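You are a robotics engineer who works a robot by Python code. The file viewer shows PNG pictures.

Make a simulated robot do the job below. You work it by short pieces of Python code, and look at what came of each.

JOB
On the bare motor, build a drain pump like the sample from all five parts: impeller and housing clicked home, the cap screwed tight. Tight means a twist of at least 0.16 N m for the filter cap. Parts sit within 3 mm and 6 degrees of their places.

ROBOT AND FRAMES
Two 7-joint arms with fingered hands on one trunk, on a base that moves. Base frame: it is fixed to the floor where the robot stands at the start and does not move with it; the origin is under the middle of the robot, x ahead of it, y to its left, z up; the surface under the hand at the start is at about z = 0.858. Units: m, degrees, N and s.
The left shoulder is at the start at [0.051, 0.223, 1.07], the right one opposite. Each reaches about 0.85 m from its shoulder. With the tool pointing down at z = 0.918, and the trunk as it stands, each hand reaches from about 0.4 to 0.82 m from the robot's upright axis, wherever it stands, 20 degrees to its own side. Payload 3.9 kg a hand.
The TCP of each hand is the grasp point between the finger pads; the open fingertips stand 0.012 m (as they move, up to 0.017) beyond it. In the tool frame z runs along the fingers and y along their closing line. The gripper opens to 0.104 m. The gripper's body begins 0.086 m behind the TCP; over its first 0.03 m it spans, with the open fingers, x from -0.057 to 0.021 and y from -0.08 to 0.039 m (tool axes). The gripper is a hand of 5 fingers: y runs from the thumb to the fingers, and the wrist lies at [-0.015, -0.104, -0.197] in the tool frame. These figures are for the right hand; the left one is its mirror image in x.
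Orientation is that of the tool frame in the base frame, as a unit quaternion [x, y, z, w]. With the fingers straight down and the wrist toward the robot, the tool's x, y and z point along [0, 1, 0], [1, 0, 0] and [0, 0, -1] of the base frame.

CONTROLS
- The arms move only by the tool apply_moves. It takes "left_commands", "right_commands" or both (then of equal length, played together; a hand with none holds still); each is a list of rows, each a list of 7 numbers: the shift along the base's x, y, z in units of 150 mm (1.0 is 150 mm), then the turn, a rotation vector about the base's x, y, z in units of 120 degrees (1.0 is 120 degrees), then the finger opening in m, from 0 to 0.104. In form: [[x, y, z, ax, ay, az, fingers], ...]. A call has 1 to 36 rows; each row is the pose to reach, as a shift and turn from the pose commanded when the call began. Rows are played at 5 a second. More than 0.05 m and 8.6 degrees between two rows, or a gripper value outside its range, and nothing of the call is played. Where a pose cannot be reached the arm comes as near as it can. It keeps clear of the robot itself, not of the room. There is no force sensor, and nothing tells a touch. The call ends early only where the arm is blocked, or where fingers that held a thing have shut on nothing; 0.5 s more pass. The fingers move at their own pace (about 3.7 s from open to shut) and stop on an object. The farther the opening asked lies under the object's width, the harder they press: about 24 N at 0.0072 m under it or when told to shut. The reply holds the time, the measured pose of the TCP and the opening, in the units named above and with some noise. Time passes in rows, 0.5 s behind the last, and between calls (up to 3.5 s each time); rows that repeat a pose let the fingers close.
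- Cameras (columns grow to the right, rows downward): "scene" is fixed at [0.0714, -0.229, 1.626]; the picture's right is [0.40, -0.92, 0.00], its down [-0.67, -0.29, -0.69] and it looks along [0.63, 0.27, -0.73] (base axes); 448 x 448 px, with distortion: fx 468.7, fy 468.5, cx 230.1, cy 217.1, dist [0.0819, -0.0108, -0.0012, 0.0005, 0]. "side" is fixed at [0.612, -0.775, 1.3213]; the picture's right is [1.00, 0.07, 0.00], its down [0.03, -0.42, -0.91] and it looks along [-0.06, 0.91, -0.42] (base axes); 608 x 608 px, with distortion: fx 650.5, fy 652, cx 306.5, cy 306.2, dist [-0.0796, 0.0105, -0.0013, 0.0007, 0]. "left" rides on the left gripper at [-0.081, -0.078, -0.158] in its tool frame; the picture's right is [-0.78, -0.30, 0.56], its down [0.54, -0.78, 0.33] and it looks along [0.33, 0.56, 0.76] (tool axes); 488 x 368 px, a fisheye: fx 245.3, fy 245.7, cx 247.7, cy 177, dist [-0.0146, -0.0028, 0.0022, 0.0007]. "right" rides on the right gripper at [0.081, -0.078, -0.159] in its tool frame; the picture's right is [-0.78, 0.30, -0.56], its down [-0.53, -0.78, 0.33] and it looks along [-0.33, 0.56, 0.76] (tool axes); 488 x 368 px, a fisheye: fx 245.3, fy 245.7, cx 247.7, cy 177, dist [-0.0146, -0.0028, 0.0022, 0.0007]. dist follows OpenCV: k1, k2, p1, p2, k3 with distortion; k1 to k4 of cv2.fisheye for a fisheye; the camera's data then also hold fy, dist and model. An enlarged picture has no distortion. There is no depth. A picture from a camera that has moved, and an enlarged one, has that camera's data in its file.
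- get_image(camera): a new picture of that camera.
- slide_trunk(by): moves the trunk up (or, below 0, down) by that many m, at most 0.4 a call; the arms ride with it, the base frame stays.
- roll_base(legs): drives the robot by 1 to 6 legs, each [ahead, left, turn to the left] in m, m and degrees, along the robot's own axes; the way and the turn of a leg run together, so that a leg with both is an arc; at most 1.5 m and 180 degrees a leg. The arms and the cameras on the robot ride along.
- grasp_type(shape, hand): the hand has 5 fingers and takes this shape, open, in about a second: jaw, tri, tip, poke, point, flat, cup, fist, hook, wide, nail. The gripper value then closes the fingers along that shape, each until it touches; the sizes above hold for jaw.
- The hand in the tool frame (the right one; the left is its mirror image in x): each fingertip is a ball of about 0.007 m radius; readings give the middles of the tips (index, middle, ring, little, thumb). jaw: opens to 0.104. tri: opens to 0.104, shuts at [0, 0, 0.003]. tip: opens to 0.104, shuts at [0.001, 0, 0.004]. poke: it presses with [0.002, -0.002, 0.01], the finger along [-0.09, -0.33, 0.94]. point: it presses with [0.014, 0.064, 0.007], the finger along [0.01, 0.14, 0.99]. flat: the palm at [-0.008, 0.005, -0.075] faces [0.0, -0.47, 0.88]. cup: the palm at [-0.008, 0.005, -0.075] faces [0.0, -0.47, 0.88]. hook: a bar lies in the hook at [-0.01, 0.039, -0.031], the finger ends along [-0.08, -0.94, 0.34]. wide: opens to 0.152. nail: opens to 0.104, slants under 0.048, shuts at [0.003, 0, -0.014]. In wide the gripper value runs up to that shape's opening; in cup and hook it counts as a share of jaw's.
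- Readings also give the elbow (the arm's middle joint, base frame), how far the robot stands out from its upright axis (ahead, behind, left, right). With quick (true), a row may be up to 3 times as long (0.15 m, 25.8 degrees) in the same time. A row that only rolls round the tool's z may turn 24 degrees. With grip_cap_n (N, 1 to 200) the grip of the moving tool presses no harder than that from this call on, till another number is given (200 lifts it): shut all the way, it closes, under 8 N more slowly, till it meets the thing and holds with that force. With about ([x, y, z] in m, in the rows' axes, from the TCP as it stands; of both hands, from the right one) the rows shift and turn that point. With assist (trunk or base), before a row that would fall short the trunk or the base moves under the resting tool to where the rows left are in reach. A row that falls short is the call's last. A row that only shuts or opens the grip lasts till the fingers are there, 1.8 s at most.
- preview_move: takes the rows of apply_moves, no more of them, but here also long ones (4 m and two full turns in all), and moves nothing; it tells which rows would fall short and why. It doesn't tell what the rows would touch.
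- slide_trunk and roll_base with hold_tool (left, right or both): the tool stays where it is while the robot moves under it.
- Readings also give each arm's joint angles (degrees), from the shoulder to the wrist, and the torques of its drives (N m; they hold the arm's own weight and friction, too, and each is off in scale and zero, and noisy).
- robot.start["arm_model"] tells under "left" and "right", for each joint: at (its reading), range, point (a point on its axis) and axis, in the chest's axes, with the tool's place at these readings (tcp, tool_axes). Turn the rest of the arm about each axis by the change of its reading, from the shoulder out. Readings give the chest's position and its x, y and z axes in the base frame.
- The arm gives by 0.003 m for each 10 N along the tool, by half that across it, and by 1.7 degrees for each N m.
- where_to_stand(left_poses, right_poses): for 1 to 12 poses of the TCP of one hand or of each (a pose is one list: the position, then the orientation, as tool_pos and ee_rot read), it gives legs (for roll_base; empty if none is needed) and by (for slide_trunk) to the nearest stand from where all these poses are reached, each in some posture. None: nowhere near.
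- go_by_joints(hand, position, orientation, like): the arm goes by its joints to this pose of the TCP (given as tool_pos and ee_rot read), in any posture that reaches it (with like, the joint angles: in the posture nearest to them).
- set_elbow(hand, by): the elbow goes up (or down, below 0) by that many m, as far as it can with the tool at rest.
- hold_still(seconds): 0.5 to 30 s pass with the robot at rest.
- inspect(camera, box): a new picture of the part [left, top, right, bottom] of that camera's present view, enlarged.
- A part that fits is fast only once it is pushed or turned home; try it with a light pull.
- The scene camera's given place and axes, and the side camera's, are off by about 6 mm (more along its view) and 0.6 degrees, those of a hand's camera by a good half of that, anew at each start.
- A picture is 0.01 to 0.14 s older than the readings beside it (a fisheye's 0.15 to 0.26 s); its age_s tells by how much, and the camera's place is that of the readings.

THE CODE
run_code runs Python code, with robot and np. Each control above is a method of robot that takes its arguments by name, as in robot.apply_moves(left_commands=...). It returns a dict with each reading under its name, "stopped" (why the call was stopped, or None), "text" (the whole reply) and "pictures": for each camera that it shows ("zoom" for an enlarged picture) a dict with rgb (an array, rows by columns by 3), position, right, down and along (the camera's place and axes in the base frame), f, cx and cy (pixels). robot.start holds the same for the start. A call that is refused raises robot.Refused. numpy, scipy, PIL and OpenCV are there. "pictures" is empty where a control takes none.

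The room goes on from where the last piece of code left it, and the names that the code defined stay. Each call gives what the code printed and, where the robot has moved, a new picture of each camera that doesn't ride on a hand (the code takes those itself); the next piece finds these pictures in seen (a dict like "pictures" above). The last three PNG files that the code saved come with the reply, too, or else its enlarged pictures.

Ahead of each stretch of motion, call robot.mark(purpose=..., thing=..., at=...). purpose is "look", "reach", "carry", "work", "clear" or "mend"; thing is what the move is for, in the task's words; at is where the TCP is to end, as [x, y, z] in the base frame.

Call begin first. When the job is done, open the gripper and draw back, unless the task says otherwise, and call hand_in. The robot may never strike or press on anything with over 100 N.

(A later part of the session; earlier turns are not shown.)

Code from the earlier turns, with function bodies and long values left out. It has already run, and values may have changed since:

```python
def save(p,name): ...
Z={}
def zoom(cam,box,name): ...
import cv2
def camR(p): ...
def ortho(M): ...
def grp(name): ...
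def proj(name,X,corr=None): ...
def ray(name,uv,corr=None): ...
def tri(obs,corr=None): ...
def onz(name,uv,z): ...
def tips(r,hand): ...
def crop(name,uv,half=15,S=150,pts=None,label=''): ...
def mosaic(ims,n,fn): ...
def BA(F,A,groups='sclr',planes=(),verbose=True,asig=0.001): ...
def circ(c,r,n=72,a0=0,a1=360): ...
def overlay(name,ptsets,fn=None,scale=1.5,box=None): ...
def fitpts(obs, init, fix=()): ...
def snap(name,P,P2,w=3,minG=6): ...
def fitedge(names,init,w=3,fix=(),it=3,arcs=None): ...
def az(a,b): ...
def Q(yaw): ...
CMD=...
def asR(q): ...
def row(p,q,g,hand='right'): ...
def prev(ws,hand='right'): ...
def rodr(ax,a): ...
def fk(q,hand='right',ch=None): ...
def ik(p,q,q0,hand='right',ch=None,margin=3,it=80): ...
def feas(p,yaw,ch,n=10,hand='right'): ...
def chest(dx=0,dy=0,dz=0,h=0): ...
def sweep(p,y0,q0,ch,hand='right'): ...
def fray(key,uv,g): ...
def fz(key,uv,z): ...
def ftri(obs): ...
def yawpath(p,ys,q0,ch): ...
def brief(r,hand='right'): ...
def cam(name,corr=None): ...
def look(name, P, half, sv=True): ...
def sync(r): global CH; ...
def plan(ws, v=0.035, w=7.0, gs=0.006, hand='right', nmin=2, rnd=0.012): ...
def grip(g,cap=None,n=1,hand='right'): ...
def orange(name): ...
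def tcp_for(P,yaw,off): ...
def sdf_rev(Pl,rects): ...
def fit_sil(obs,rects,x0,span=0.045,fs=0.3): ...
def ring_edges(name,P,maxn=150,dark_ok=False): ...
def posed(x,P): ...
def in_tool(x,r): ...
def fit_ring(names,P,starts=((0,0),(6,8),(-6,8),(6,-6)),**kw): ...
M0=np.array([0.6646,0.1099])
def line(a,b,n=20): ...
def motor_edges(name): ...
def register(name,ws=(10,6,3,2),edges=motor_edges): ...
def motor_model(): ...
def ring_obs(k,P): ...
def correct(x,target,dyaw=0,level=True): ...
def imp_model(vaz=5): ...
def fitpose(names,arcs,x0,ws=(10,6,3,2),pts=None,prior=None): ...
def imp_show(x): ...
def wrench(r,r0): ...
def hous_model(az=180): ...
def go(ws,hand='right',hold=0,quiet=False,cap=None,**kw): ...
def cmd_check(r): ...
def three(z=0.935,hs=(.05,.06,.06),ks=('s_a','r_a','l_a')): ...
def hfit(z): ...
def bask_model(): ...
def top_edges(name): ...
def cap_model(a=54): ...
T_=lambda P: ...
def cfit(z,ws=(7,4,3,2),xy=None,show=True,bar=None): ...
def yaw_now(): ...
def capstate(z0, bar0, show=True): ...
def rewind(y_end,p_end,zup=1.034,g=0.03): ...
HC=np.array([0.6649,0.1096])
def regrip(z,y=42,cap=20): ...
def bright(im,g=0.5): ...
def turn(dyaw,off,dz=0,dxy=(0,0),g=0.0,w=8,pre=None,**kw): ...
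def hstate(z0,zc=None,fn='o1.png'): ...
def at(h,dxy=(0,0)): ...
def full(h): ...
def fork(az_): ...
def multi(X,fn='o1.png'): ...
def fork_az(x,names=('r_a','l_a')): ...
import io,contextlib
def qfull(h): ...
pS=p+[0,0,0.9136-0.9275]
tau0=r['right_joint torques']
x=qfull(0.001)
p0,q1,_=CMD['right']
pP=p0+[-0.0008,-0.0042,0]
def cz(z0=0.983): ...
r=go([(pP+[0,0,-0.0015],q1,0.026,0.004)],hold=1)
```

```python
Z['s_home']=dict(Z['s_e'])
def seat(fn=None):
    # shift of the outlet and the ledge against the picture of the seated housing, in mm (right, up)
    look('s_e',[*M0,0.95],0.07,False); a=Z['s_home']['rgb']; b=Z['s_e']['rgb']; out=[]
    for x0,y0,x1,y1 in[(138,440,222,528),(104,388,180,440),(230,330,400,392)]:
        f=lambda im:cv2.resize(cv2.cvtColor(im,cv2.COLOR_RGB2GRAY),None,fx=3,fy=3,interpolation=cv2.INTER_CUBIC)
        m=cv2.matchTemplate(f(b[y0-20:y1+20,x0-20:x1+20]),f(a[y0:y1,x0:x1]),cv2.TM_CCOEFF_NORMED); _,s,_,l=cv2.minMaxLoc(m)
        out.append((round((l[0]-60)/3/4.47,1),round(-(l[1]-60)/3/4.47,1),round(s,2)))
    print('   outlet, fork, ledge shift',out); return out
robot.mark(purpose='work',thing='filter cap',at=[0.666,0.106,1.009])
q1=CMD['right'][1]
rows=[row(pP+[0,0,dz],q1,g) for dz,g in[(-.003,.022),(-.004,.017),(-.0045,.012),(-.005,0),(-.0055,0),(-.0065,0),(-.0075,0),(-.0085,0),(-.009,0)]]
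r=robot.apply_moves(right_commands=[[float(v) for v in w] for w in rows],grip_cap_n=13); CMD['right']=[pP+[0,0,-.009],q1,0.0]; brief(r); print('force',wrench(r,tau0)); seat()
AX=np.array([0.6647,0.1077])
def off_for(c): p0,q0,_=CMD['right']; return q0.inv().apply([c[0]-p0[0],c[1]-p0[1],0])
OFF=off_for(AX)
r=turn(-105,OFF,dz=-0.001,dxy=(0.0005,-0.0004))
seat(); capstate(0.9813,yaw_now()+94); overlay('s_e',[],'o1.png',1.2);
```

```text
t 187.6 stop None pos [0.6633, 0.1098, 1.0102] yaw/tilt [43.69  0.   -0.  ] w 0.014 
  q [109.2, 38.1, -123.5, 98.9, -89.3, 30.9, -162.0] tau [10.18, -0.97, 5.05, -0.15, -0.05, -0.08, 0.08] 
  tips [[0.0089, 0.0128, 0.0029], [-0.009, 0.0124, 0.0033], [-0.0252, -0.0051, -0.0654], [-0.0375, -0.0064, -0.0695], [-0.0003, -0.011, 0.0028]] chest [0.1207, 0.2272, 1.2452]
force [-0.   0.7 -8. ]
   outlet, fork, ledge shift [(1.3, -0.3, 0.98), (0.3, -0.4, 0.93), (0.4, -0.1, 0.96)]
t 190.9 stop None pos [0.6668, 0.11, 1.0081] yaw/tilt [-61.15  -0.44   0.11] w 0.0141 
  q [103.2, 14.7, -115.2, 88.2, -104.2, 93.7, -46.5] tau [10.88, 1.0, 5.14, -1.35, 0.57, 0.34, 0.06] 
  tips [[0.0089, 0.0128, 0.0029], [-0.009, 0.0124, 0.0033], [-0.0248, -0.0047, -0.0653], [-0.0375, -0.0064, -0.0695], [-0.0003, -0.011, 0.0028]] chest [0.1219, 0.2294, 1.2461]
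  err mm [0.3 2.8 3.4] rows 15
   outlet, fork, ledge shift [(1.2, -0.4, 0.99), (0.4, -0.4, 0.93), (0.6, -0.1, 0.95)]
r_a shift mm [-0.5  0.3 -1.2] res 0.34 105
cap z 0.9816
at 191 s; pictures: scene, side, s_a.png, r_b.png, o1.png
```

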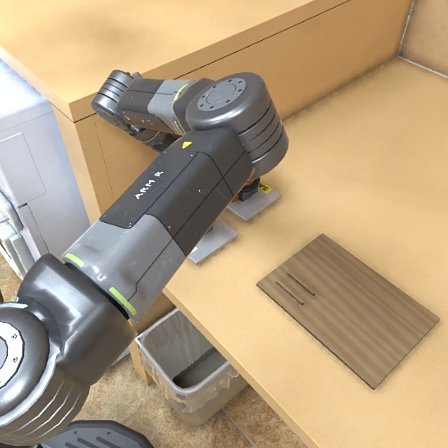

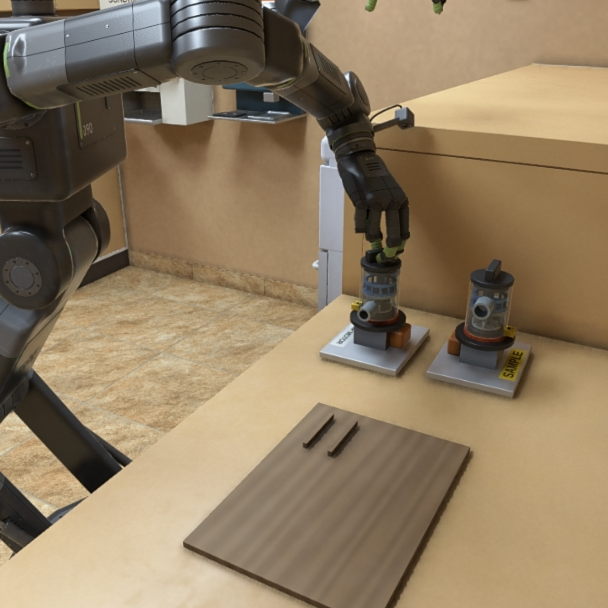

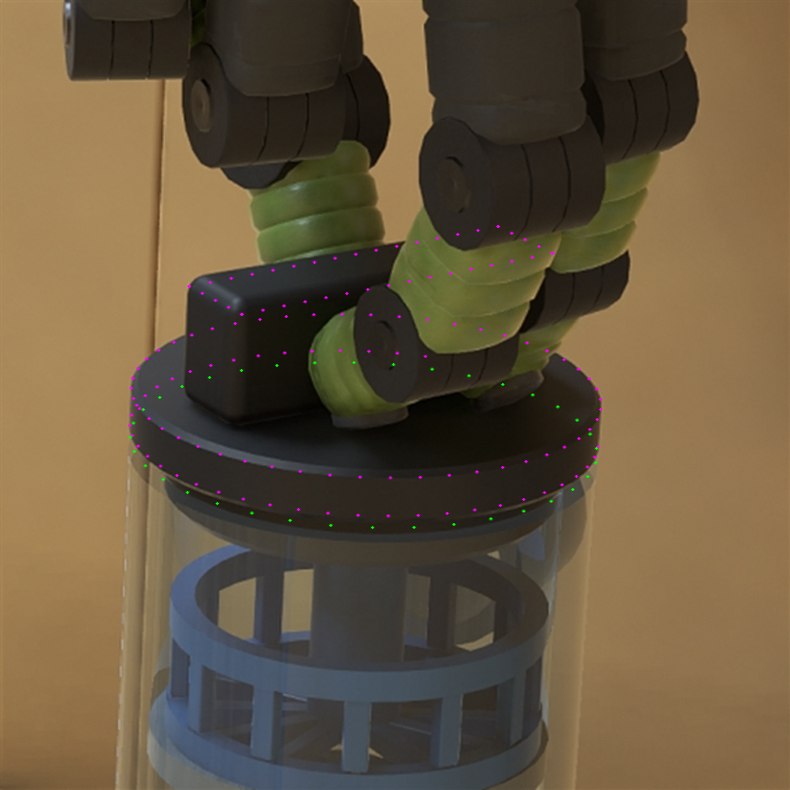

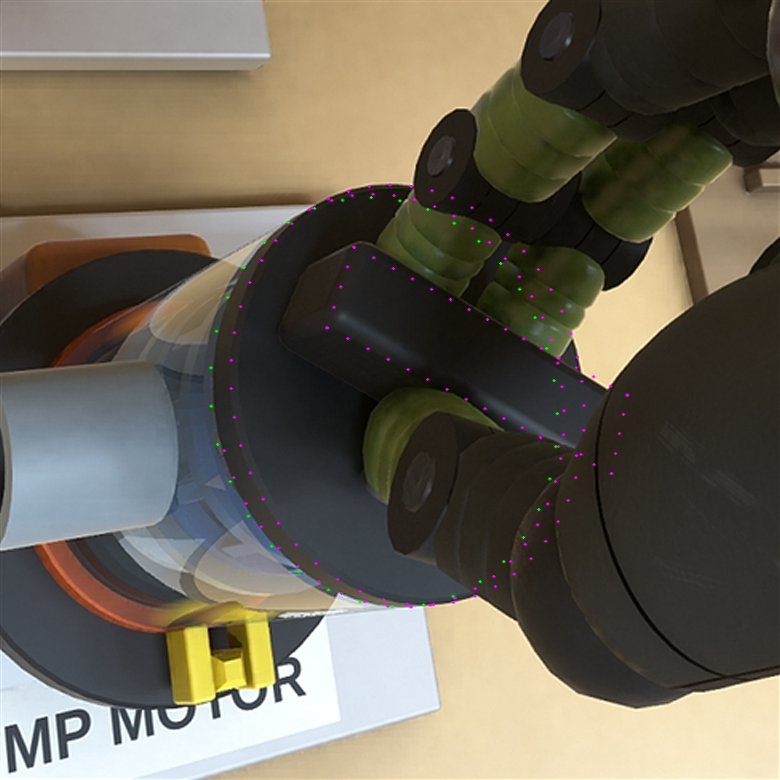

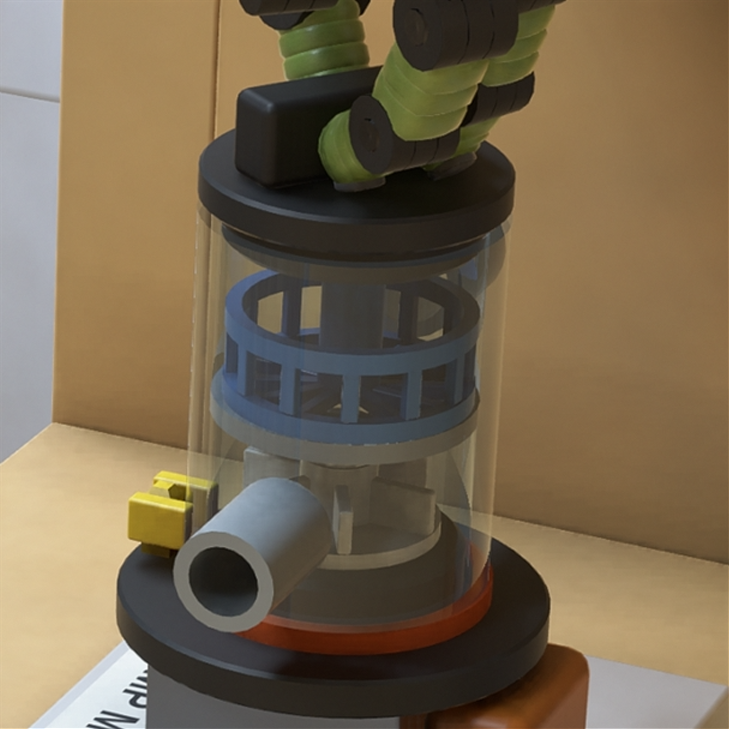

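```python
r=turn(-78,OFF,dz=-0.0008,dxy=(0.001,-0.0002))
seat(); z=capstate(0.981,yaw_now()+94)
tp=np.array(r['right_fingertips']); print('twist in fingers',np.degrees(np.arctan2(tp[1,1]-tp[0,1],tp[0,0]-tp[1,0])))
def rewind(y_end,p_end,zup=1.031,g=0.028):
    p0,q0,_=CMD['right']; y0=yaw_now(); CMD['right'][2]=0.014
    ws=[(p0+[0,0,0.0015],q0,0.019),(p0+[0,0,0.004],q0,0.024),(p0+[0,0,0.008],q0,g),([p0[0],p0[1],zup],q0,g,0.01)]
    n=int(round((y_end-y0)/15))
    for i in range(1,n+1):
        s=i/n; ws.append(([*(p0[:2]*(1-s)+np.array(p_end[:2])*s),zup],y0+(y_end-y0)*s,g))
    return go(ws,w=8.2,gs=0.0035)
if abs(tp[1,1]-tp[0,1])<0.003:
    r=rewind(42,pP); seat(); z=capstate(0.981,134); overlay('s_e',[],'o1.png',1.2)
```

```text
t 193.6 stop None pos [0.6664, 0.1065, 1.0078] yaw/tilt [-139.18   -0.37   -0.3 ] w 0.0139 
  q [94.4, 1.0, -112.5, 42.9, -72.3, 114.7, -2.2] tau [11.46, 2.2, 4.2, -1.15, 0.54, 0.15, 0.04] 
  tips [[0.0083, 0.0122, 0.0032], [-0.0089, 0.0114, 0.0036], [-0.0248, -0.0047, -0.0653], [-0.0375, -0.0064, -0.0695], [0.0006, -0.0125, 0.0016]] chest [0.1224, 0.2295, 1.246]
  err mm [0.  0.7 3.9] rows 11
   outlet, fork, ledge shift [(0.7, -0.4, 0.99), (0.4, -0.4, 0.95), (0.3, -0.2, 0.95)]
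r_a shift mm [-0.4  2.2 -0.5] res 0.25 123
cap z 0.9807
twist in fingers -2.6630007660671446
t 200.1 stop None pos [0.6633, 0.111, 1.0295] yaw/tilt [ 4.21e+01 -1.00e-02 -2.60e-01] w 0.0281 
  q [111.3, 38.7, -122.3, 100.3, -89.8, 33.6, -159.2] tau [13.3, -0.23, 8.25, -1.87, 0.05, -0.76, 0.13] 
  tips [[0.0093, 0.0209, 0.0045], [-0.0079, 0.0202, 0.0033], [-0.0253, -0.0069, -0.0551], [-0.0353, -0.0077, -0.0622], [-0.0008, -0.0217, 0.0032]] chest [0.1222, 0.2274, 1.2458]
  err mm [-1.2  2.  -1.5] rows 30
   outlet, fork, ledge shift [(0.7, -0.4, 0.99), (0.3, -0.4, 0.96), (0.4, -0.2, 0.97)]
r_a shift mm [1.  1.3 1. ] res 0.21 115
cap z 0.9809
at 200 s; pictures: scene, side, s_a.png, r_b.png, o1.png
```

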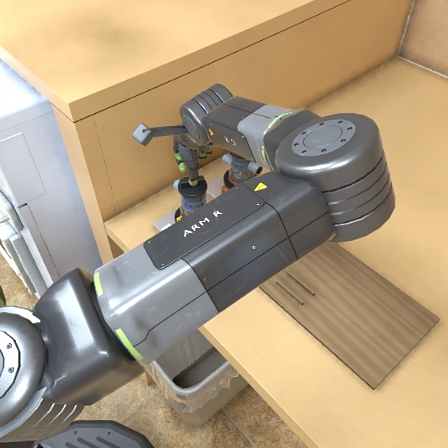

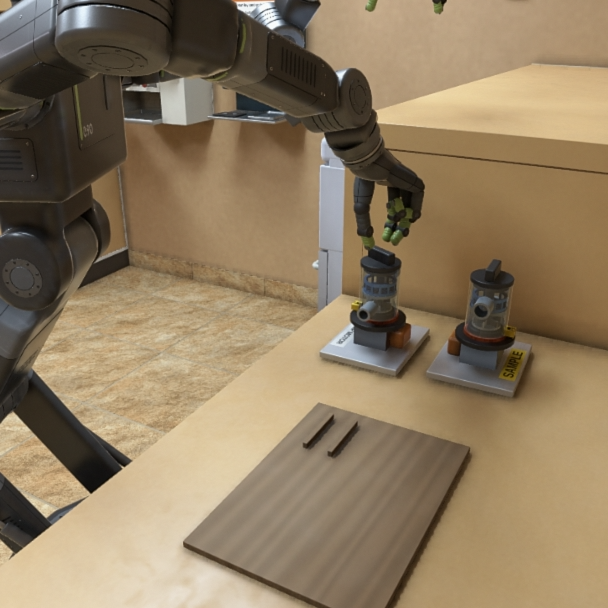

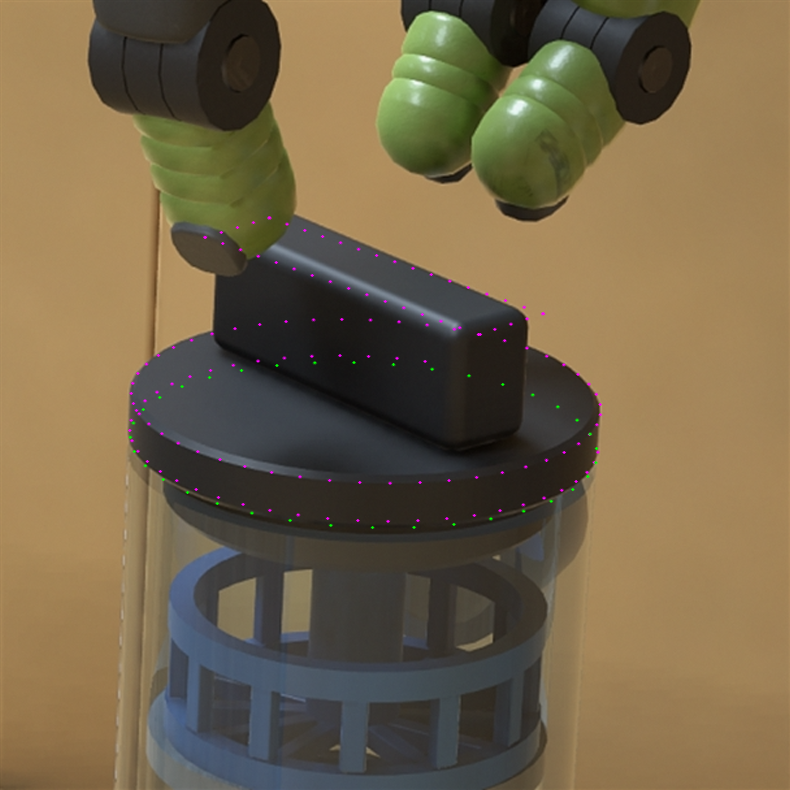

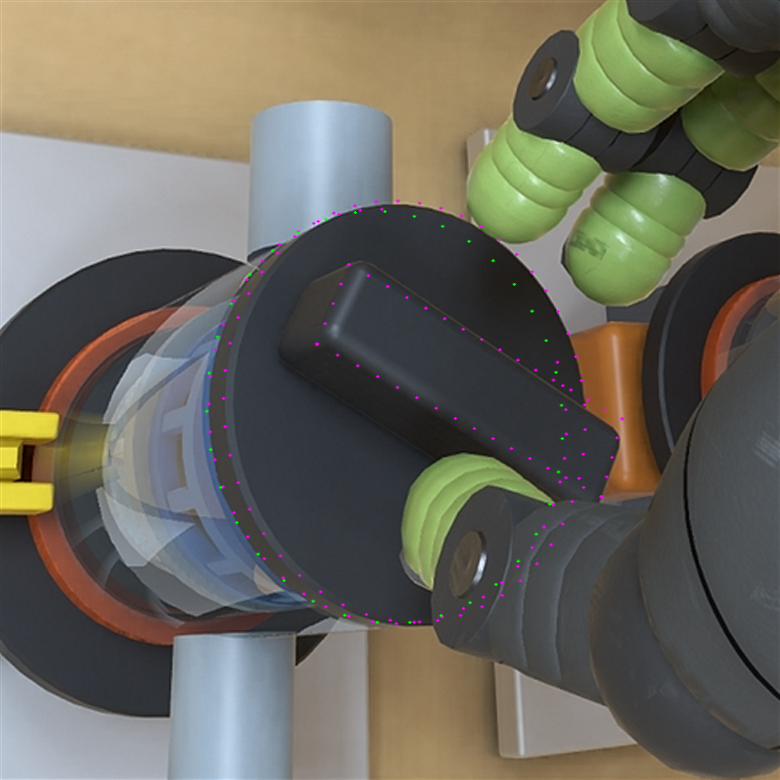

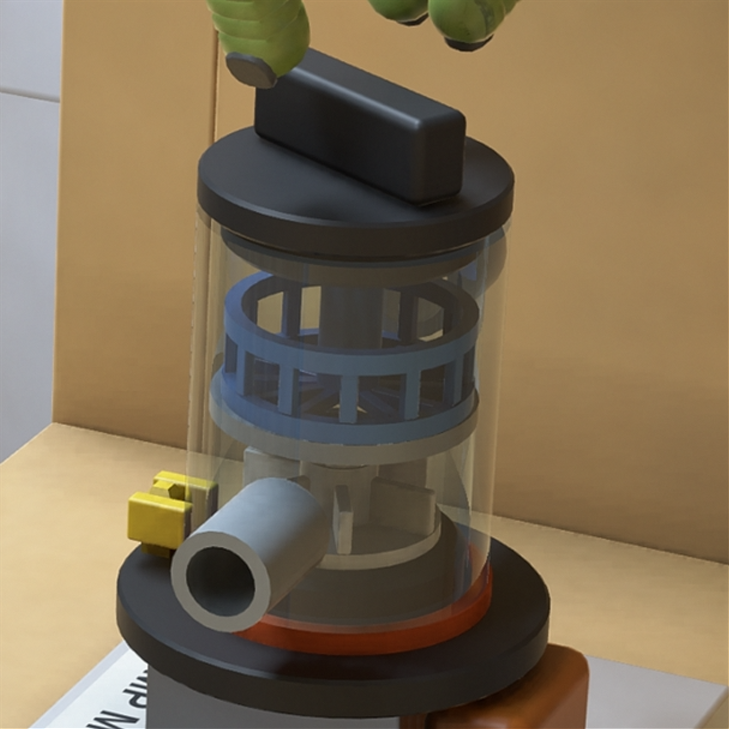

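```python
def regrip(zc,y,cap=13):
    b=pP+[0,0,zc-0.9822]; q=Q(y)
    rows=plan([(b+[0,0,0.008],q,0.027,0.007),(b+[0,0,-0.001],q,0.025,0.005)])
    rows+=[[float(v) for v in row(b+[0,0,dz],q,g)] for dz,g in[(-.003,.021),(-.004,.016),(-.0045,.012),(-.005,0),(-.0055,0),(-.0065,0),(-.0075,0),(-.0085,0),(-.009,0)]]
    r=robot.apply_moves(right_commands=rows,grip_cap_n=cap); CMD['right']=[b+[0,0,-.009],q,0.0]; brief(r); return r
def twist(r):
    tp=np.array(r['right_fingertips']); t=np.degrees(np.arctan2(tp[1,1]-tp[0,1],tp[0,0]-tp[1,0])); print('   twist in fingers',round(t,1)); return t
r=regrip(0.9809,42); print('force',wrench(r,tau0)); seat(); twist(r)
OFF=off_for(AX)
r=turn(-105,OFF,dz=-0.001,dxy=(0.0005,-0.0004))
seat(); twist(r); capstate(0.980,yaw_now()+93)
```

```text
t 203.5 stop None pos [0.6632, 0.1099, 1.0079] yaw/tilt [41.74 -0.3   0.12] w 0.0159 
  q [109.8, 38.1, -124.6, 100.1, -93.2, 30.3, -156.6] tau [10.42, -1.55, 6.14, -0.69, 0.1, -0.2, 0.19] 
  tips [[0.0086, 0.0125, 0.003], [-0.0078, 0.0113, 0.0027], [-0.025, -0.0046, -0.0653], [-0.0366, -0.006, -0.0714], [0.0011, -0.011, 0.0004]] chest [0.1217, 0.2273, 1.2458]
force [ 0.2  1.6 -7.2]
   outlet, fork, ledge shift [(0.9, -0.4, 0.99), (0.3, -0.4, 0.95), (0.4, -0.1, 0.97)]
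   twist in fingers -4.2
t 206.8 stop None pos [0.6649, 0.1103, 1.0086] yaw/tilt [-62.71  -0.42  -0.25] w 0.0135 
  q [104.2, 13.7, -117.0, 87.5, -102.3, 93.2, -45.2] tau [10.59, 1.64, 4.57, -1.04, 0.56, 0.59, 0.08] 
  tips [[0.0088, 0.011, 0.003], [-0.0097, 0.0115, 0.0032], [-0.0253, -0.0037, -0.0657], [-0.0366, -0.006, -0.0714], [0.0001, -0.012, 0.0023]] chest [0.1214, 0.2303, 1.2455]
  err mm [-1.6  3.1  5.2] rows 15
   outlet, fork, ledge shift [(0.7, -0.5, 0.99), (0.4, -0.4, 0.95), (0.4, -0.3, 0.95)]
   twist in fingers 1.5
r_a shift mm [-1.4  0.2 -0.9] res 0.41 104
cap z 0.9799
at 207 s; pictures: scene, side, s_a.png, r_b.png
```

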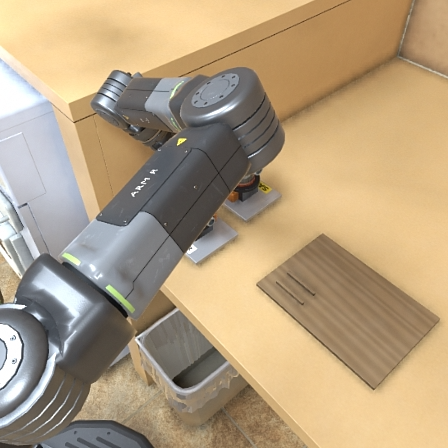

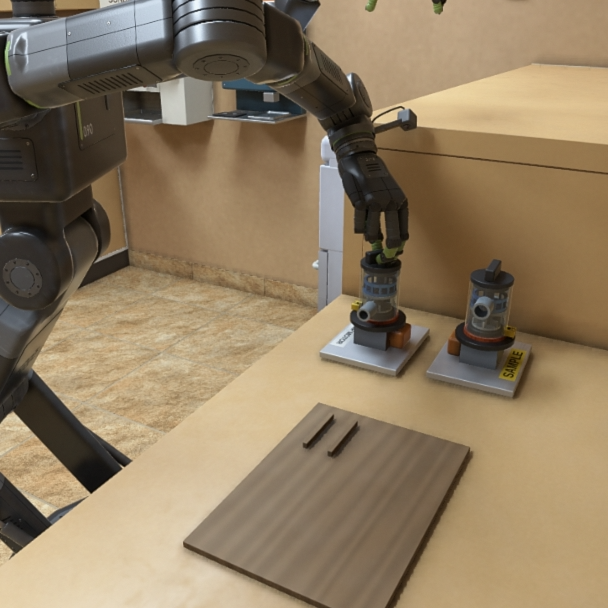

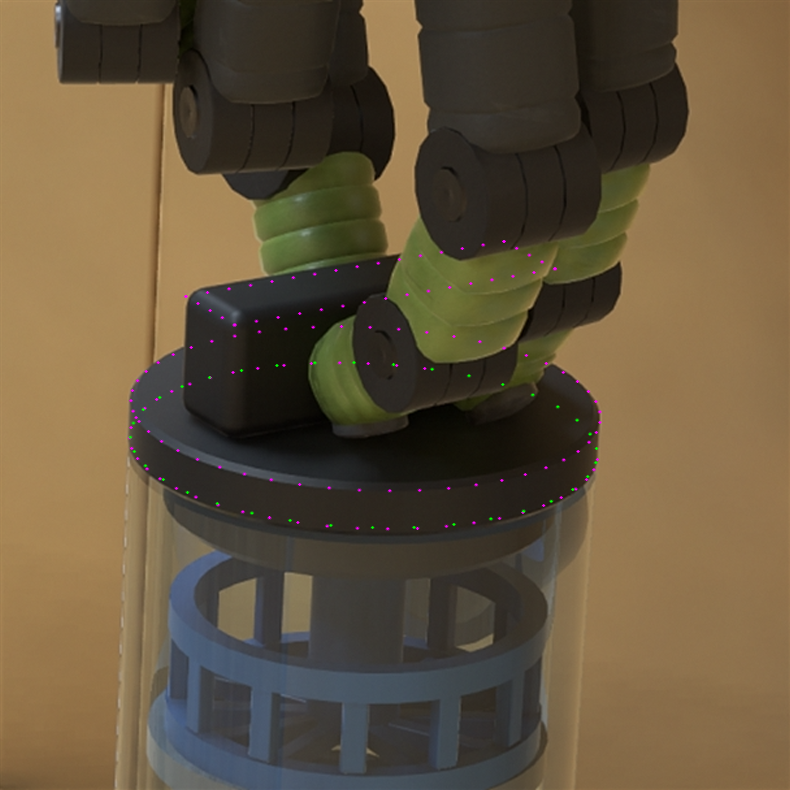

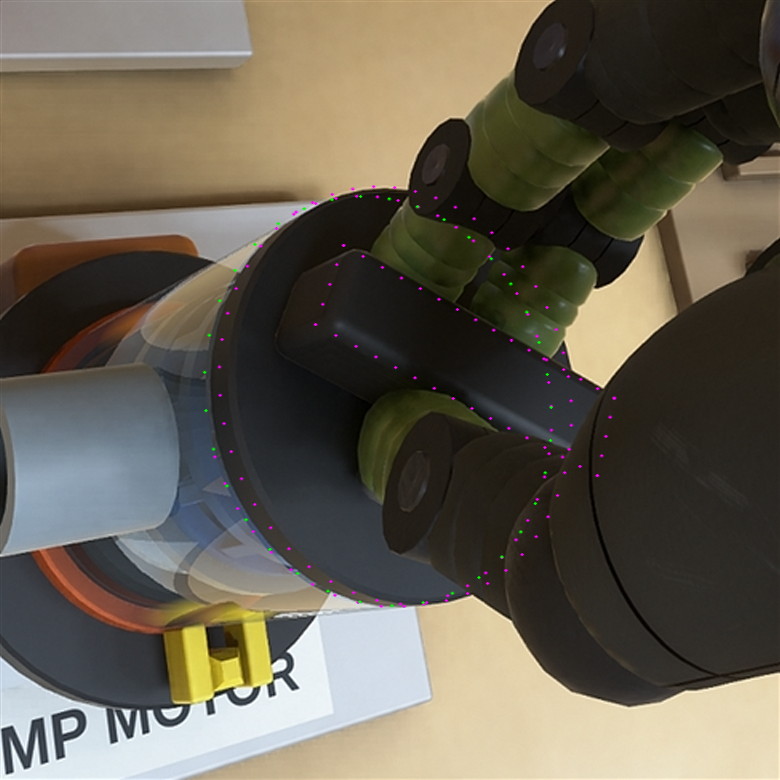

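```python
r=turn(-45,OFF,dz=-0.0002,dxy=(0.0005,-0.0001)); seat(); t=twist(r)
if t<9:
    r=turn(-37,OFF,dz=-0.0002,dxy=(0.0005,-0.0001)); seat(); t=twist(r)
capstate(0.9795,yaw_now()+93)
```

```text
t 208.7 stop None pos [0.6653, 0.1088, 1.0077] yaw/tilt [-108.06    0.     -0.  ] w 0.0136 
  q [97.7, 5.0, -112.8, 61.1, -85.0, 109.4, -20.6] tau [12.27, 1.45, 4.57, -0.96, 0.46, 0.59, 0.06] 
  tips [[0.0088, 0.011, 0.003], [-0.0088, 0.0125, 0.0025], [-0.0253, -0.0037, -0.0657], [-0.0366, -0.006, -0.0714], [0.001, -0.0108, 0.0019]] chest [0.1219, 0.2295, 1.2456]
  err mm [-1.3  2.6  4.5] rows 7
   outlet, fork, ledge shift [(0.4, -0.6, 0.99), (0.2, -0.4, 0.96), (0.1, -0.3, 0.95)]
   twist in fingers 4.9
t 210.4 stop None pos [0.6659, 0.1069, 1.0066] yaw/tilt [-1.4467e+02 -2.0000e-01 -1.1000e-01] w 0.0136 
  q [94.7, 0.0, -115.1, 39.4, -67.3, 114.8, 0.4] tau [12.22, 1.16, 3.85, -1.09, 0.54, 0.38, 0.26] 
  tips [[0.0084, 0.0096, 0.0028], [-0.0078, 0.0141, 0.0036], [-0.0253, -0.0037, -0.0657], [-0.0366, -0.006, -0.0714], [-0.0019, -0.0113, 0.002]] chest [0.1228, 0.2279, 1.244]
  err mm [-0.4  1.1  3.6] rows 6
   outlet, fork, ledge shift [(-1.0, -0.1, 0.99), (-0.1, 0.1, 0.94), (-0.1, -0.1, 0.95)]
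   twist in fingers 15.5
r_a shift mm [-0.8  1.6  1.2] res 0.25 117
cap z 0.9789
at 210 s; pictures: scene, side, s_a.png, r_b.png
```

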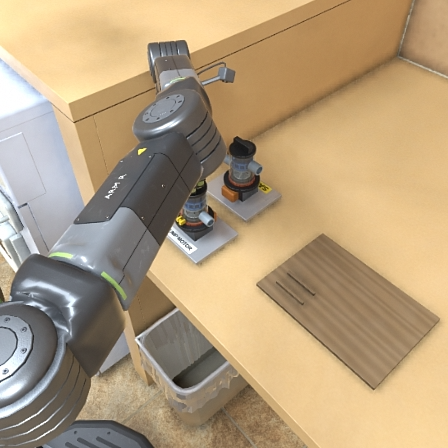

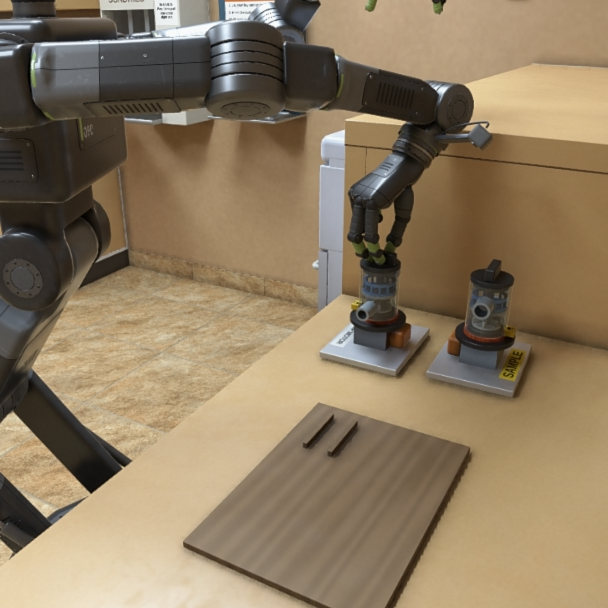

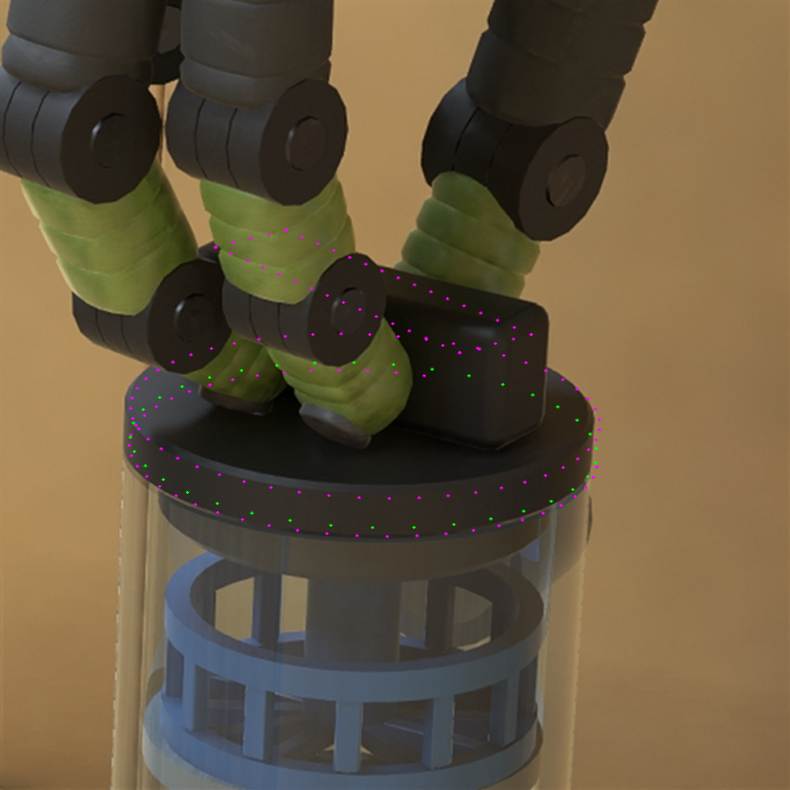

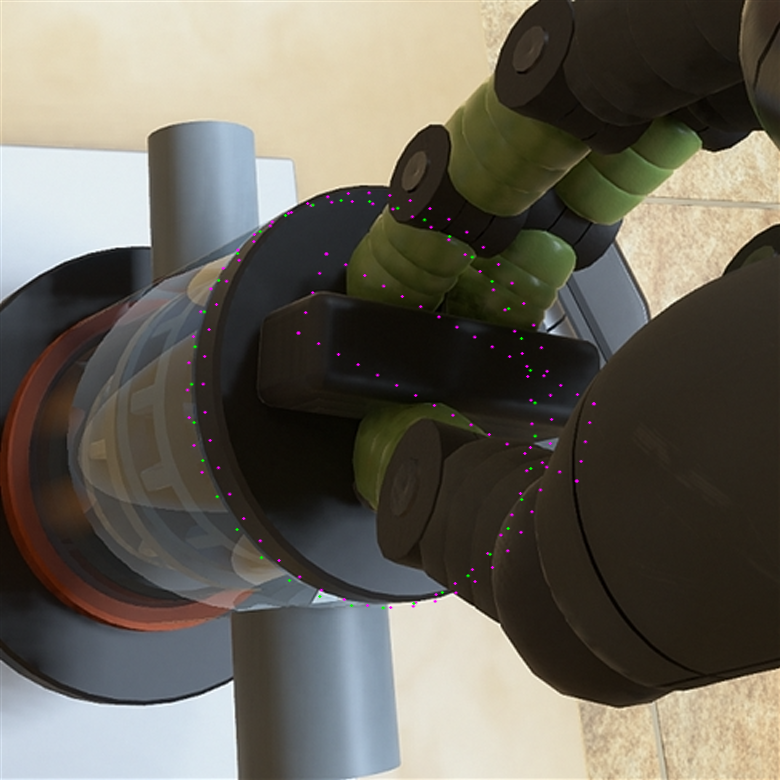

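```python
def rewind(y_end,p_end,zup=1.031,zend=1.046,g=0.028):
    p0,q0,_=CMD['right']; y0=yaw_now(); CMD['right'][2]=0.014
    ws=[(p0+[0,0,0.0015],y0+2,0.019),(p0+[0,0,0.004],y0+5,0.024),(p0+[0,0,0.008],y0+8,g),([p0[0],p0[1],zup],y0+12,g,0.01)]
    y0+=12; n=int(round((y_end-y0)/15))
    for i in range(1,n+1):
        s=i/n; ws.append(([*(p0[:2]*(1-s)+np.array(p_end[:2])*s),zup+(zend-zup)*s],y0+(y_end-y0)*s,g+0.05*s))
    return go(ws,w=8.2,gs=0.0035)
OFFJ=np.array([-0.0095,-0.001,0]); yJ=42
pJ=tcp_for([*AX,0],yJ,OFFJ)[:2]
r=rewind(yJ,pJ); seat()
r=robot.grasp_type(shape='jaw',hand='right'); CMD['right'][2]=r['right_grip_width']
r=go([([*pJ,1.026],yJ,0.03)],gs=0.0062)
def baraz(z,a0):
    look('r_a',[*HC,0.97],0.1,False); b=io.StringIO()
    with contextlib.redirect_stdout(b): register('r_a')
    look('r_b',[*HC,1.0],0.05,False); Z['r_b']['position']=Z['r_a']['position']; look('s_a',[*HC,0.995],0.05,False); look('c_a',[*HC,1.0],0.05,False)
    mosaic([cv2.resize(bright(overlay(k,[cap_model(a0)[90:]+[*M0,z]],None,1.2),0.7),(600,600)) for k in('s_a','r_b','c_a')],3,'o2.png')
z=capstate(0.9795,138,False); baraz(z,138)
```

```text
t 216.8 stop None pos [0.6567, 0.1154, 1.047] yaw/tilt [41.84 -0.09  0.21] w 0.0781 
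  q [111.7, 39.7, -119.5, 102.0, -90.5, 36.5, -157.7] tau [13.3, -1.37, 8.65, -1.92, -0.12, -0.87, 0.2] 
  tips [[0.0083, 0.0468, 0.0035], [-0.008, 0.0461, 0.0041], [-0.0249, -0.008, -0.0551], [-0.0355, -0.0093, -0.062], [0.0003, -0.0465, 0.0027]] chest [0.1225, 0.2267, 1.2466]
  err mm [-2.4 -0.   1. ] rows 29
   outlet, fork, ledge shift [(-0.9, -0.1, 0.99), (-0.1, 0.1, 0.96), (0.0, -0.1, 0.98)]
t 221.1 stop None pos [0.6568, 0.1163, 1.0256] yaw/tilt [41.84 -0.09  0.21] w 0.0293 
  q [110.5, 38.8, -121.7, 101.6, -92.8, 33.7, -156.0] tau [14.05, -0.2, 8.45, -1.55, -0.02, -0.74, 0.12] 
  tips [[0.0062, 0.0223, 0.0039], [-0.0112, 0.0219, 0.0038], [-0.027, 0.0215, -0.0003], [-0.0432, 0.0239, -0.0121], [0.0004, -0.0216, 0.0027]] chest [0.1226, 0.2268, 1.2464]
  err mm [-2.3  0.9 -0.4] rows 13
r_a shift mm [ 0.6  1.7 -0.9] res 0.22 130
cap z 0.9801
at 221 s; pictures: scene, side, o2.png
```

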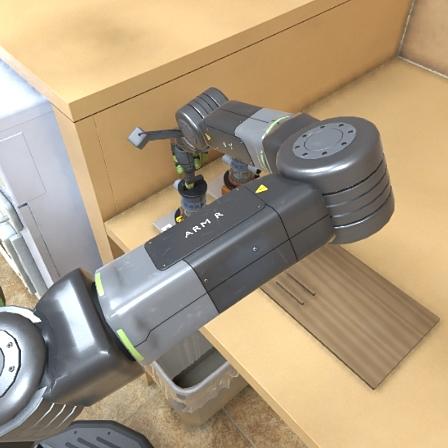

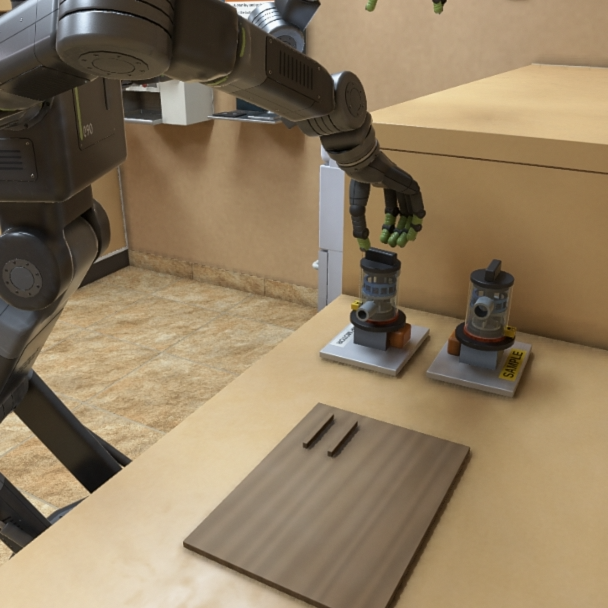

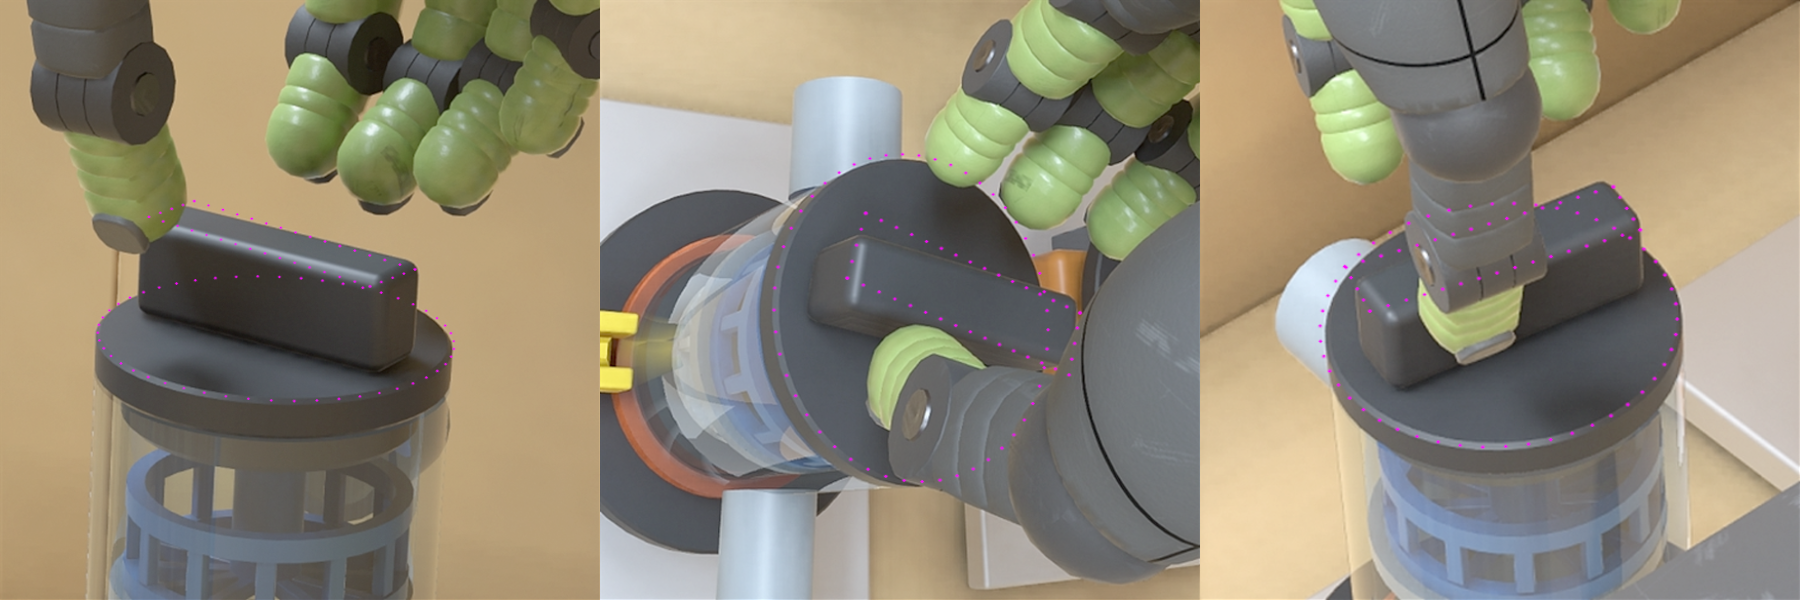

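```python
tau0=r['right_joint torques']; AX=np.array([0.6654,0.1069]); yJ=48; q=Q(yJ)
b=np.array([*tcp_for([*AX,0],yJ,[-0.0105,-0.001,0])[:2],pP[2]+0.9795-0.9822])
rows=plan([(b+[0,0,0.008],q,0.028,0.007),(b+[0,0,-0.001],q,0.025,0.005)])
rows+=[[float(v) for v in row(b+[0,0,dz],q,g)] for dz,g in[(-.003,.021),(-.004,.016),(-.0045,.012),(-.005,0),(-.0055,0),(-.0065,0),(-.0075,0),(-.0085,0),(-.009,0)]]
assert robot.preview_move(right_commands=rows)['text'].startswith('every')
robot.mark(purpose='work',thing='filter cap',at=[0.663,0.118,1.007])
r=robot.apply_moves(right_commands=rows,grip_cap_n=15); CMD['right']=[b+[0,0,-.009],q,0.0]; brief(r); print('force',wrench(r,tau0)); seat(); tauG=r['right_joint torques']
def lag(r):
    tp=np.array(r['right_fingertips']); t=-np.degrees(np.arctan(np.polyfit(tp[:3,0],tp[:3,1],1)[0])); print('   lag',round(t,1),'-> bar about',round(yaw_now()+90+t,1)); return t
lag(r); OFF=off_for(AX)
r=turn(-22,OFF,w=4,hold=1); seat(); t=lag(r)
baraz(0.9793,yaw_now()+90+t)
```

```text
t 224.2 stop None pos [0.6566, 0.1147, 1.0073] yaw/tilt [47.91 -0.15  0.07] w 0.0161 
  q [106.5, 39.3, -120.1, 99.2, -87.7, 32.2, -168.5] tau [10.85, -0.86, 6.76, -1.78, 0.04, -0.51, 0.1] 
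  tips [[0.0061, 0.0112, 0.0025], [-0.0101, 0.0144, 0.0031], [-0.0281, 0.0169, -0.0005], [-0.0429, 0.0114, -0.0115], [-0.0004, -0.0104, 0.001]] chest [0.121, 0.2262, 1.2461]
force [ 1.9  1.9 -6.8]
   outlet, fork, ledge shift [(-0.4, 1.3, 0.98), (0.1, 0.5, 0.87), (0.4, 0.4, 0.93)]
   lag 9.4 -> bar about 147.4
t 226.2 stop None pos [0.6593, 0.118, 1.0073] yaw/tilt [26.4  -0.23 -0.28] w 0.0143 
  q [108.9, 36.2, -122.5, 104.6, -113.2, 39.5, -123.9] tau [10.9, -0.6, 6.14, -2.99, -0.34, -0.23, 0.35] 
  tips [[0.0046, 0.0088, 0.002], [-0.0101, 0.0145, 0.0034], [-0.027, 0.0199, 0.0012], [-0.0429, 0.0114, -0.0115], [-0.0019, -0.0125, 0.0023]] chest [0.1205, 0.2272, 1.2464]
  err mm [-2.4  1.2  4.3] rows 8
   outlet, fork, ledge shift [(-0.4, 0.6, 0.99), (0.1, 0.4, 0.93), (0.5, 0.0, 0.97)]
   lag 19.3 -> bar about 135.3
at 226 s; pictures: scene, side, o2.png
```

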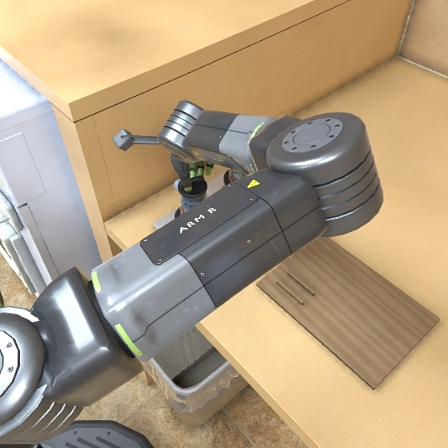

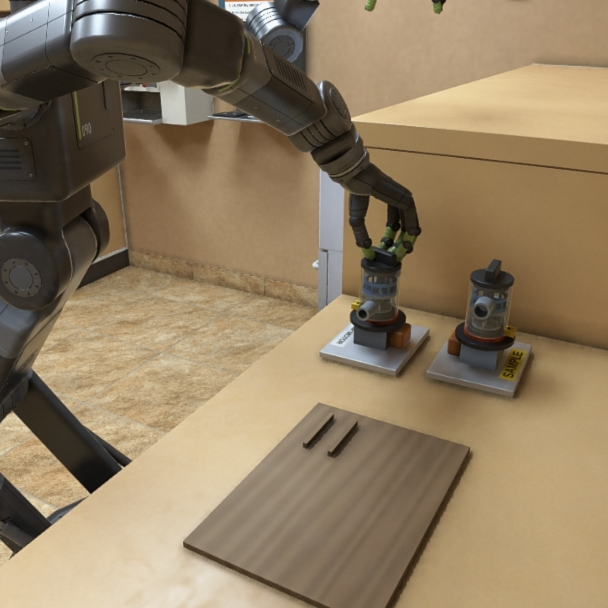

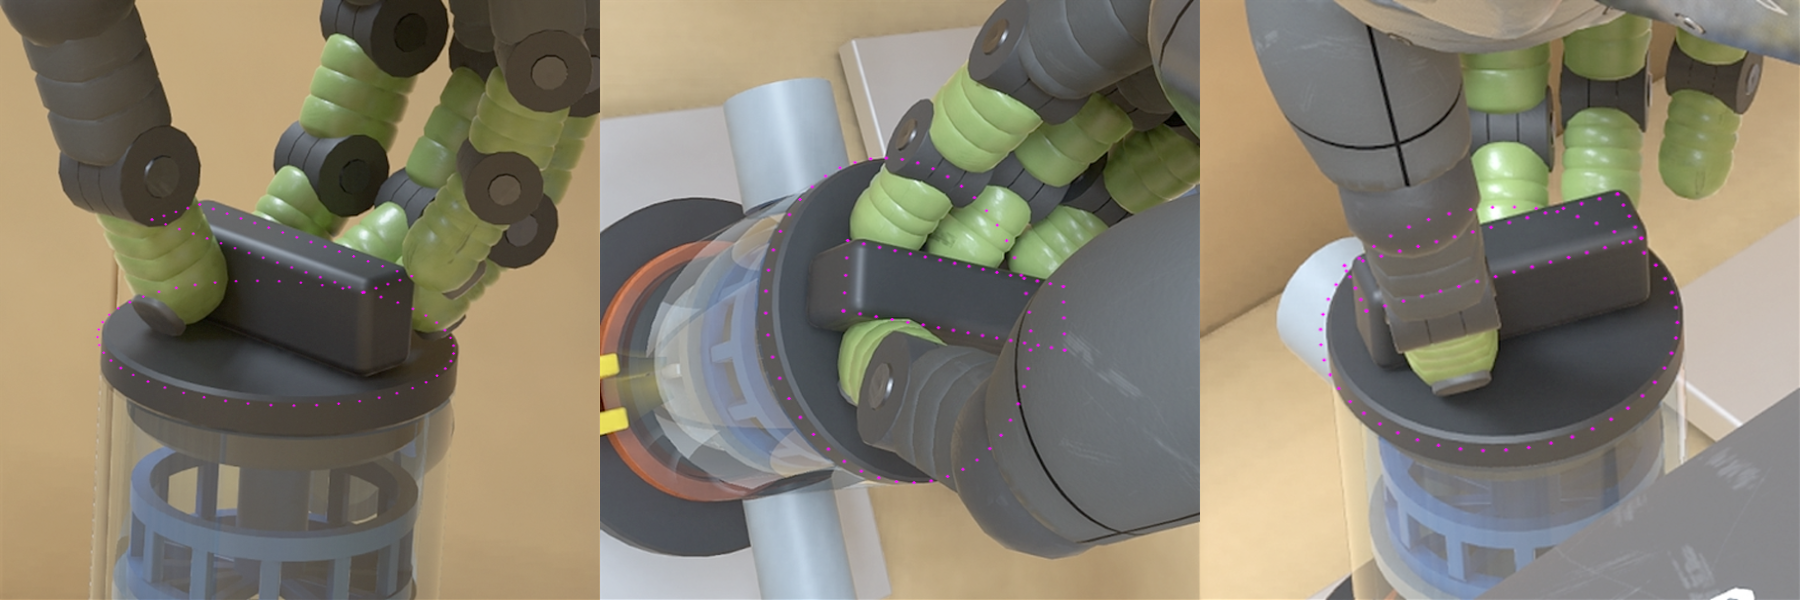

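```python
r=turn(-8,OFF,w=3,hold=1); seat(); t=lag(r)
baraz(0.9793,135.3)
```

```text
t 227.4 stop None pos [0.659, 0.1191, 1.0075] yaw/tilt [18.96 -0.24 -0.45] w 0.0147 
  q [108.2, 34.8, -121.2, 105.6, -118.1, 45.5, -112.7] tau [9.73, -0.86, 5.45, -2.34, 0.05, -0.04, 0.61] 
  tips [[0.0066, 0.0083, 0.0024], [-0.0117, 0.0154, 0.0045], [-0.0272, 0.0223, 0.0012], [-0.0429, 0.0114, -0.0115], [-0.0039, -0.0134, 0.0024]] chest [0.1202, 0.2273, 1.2464]
  err mm [-4.1  1.9  4.5] rows 5
   outlet, fork, ledge shift [(-0.5, 0.7, 0.99), (0.2, 0.4, 0.92), (0.5, 0.0, 0.96)]
   lag 22.5 -> bar about 130.5
at 227 s; pictures: scene, side, o2.png
```

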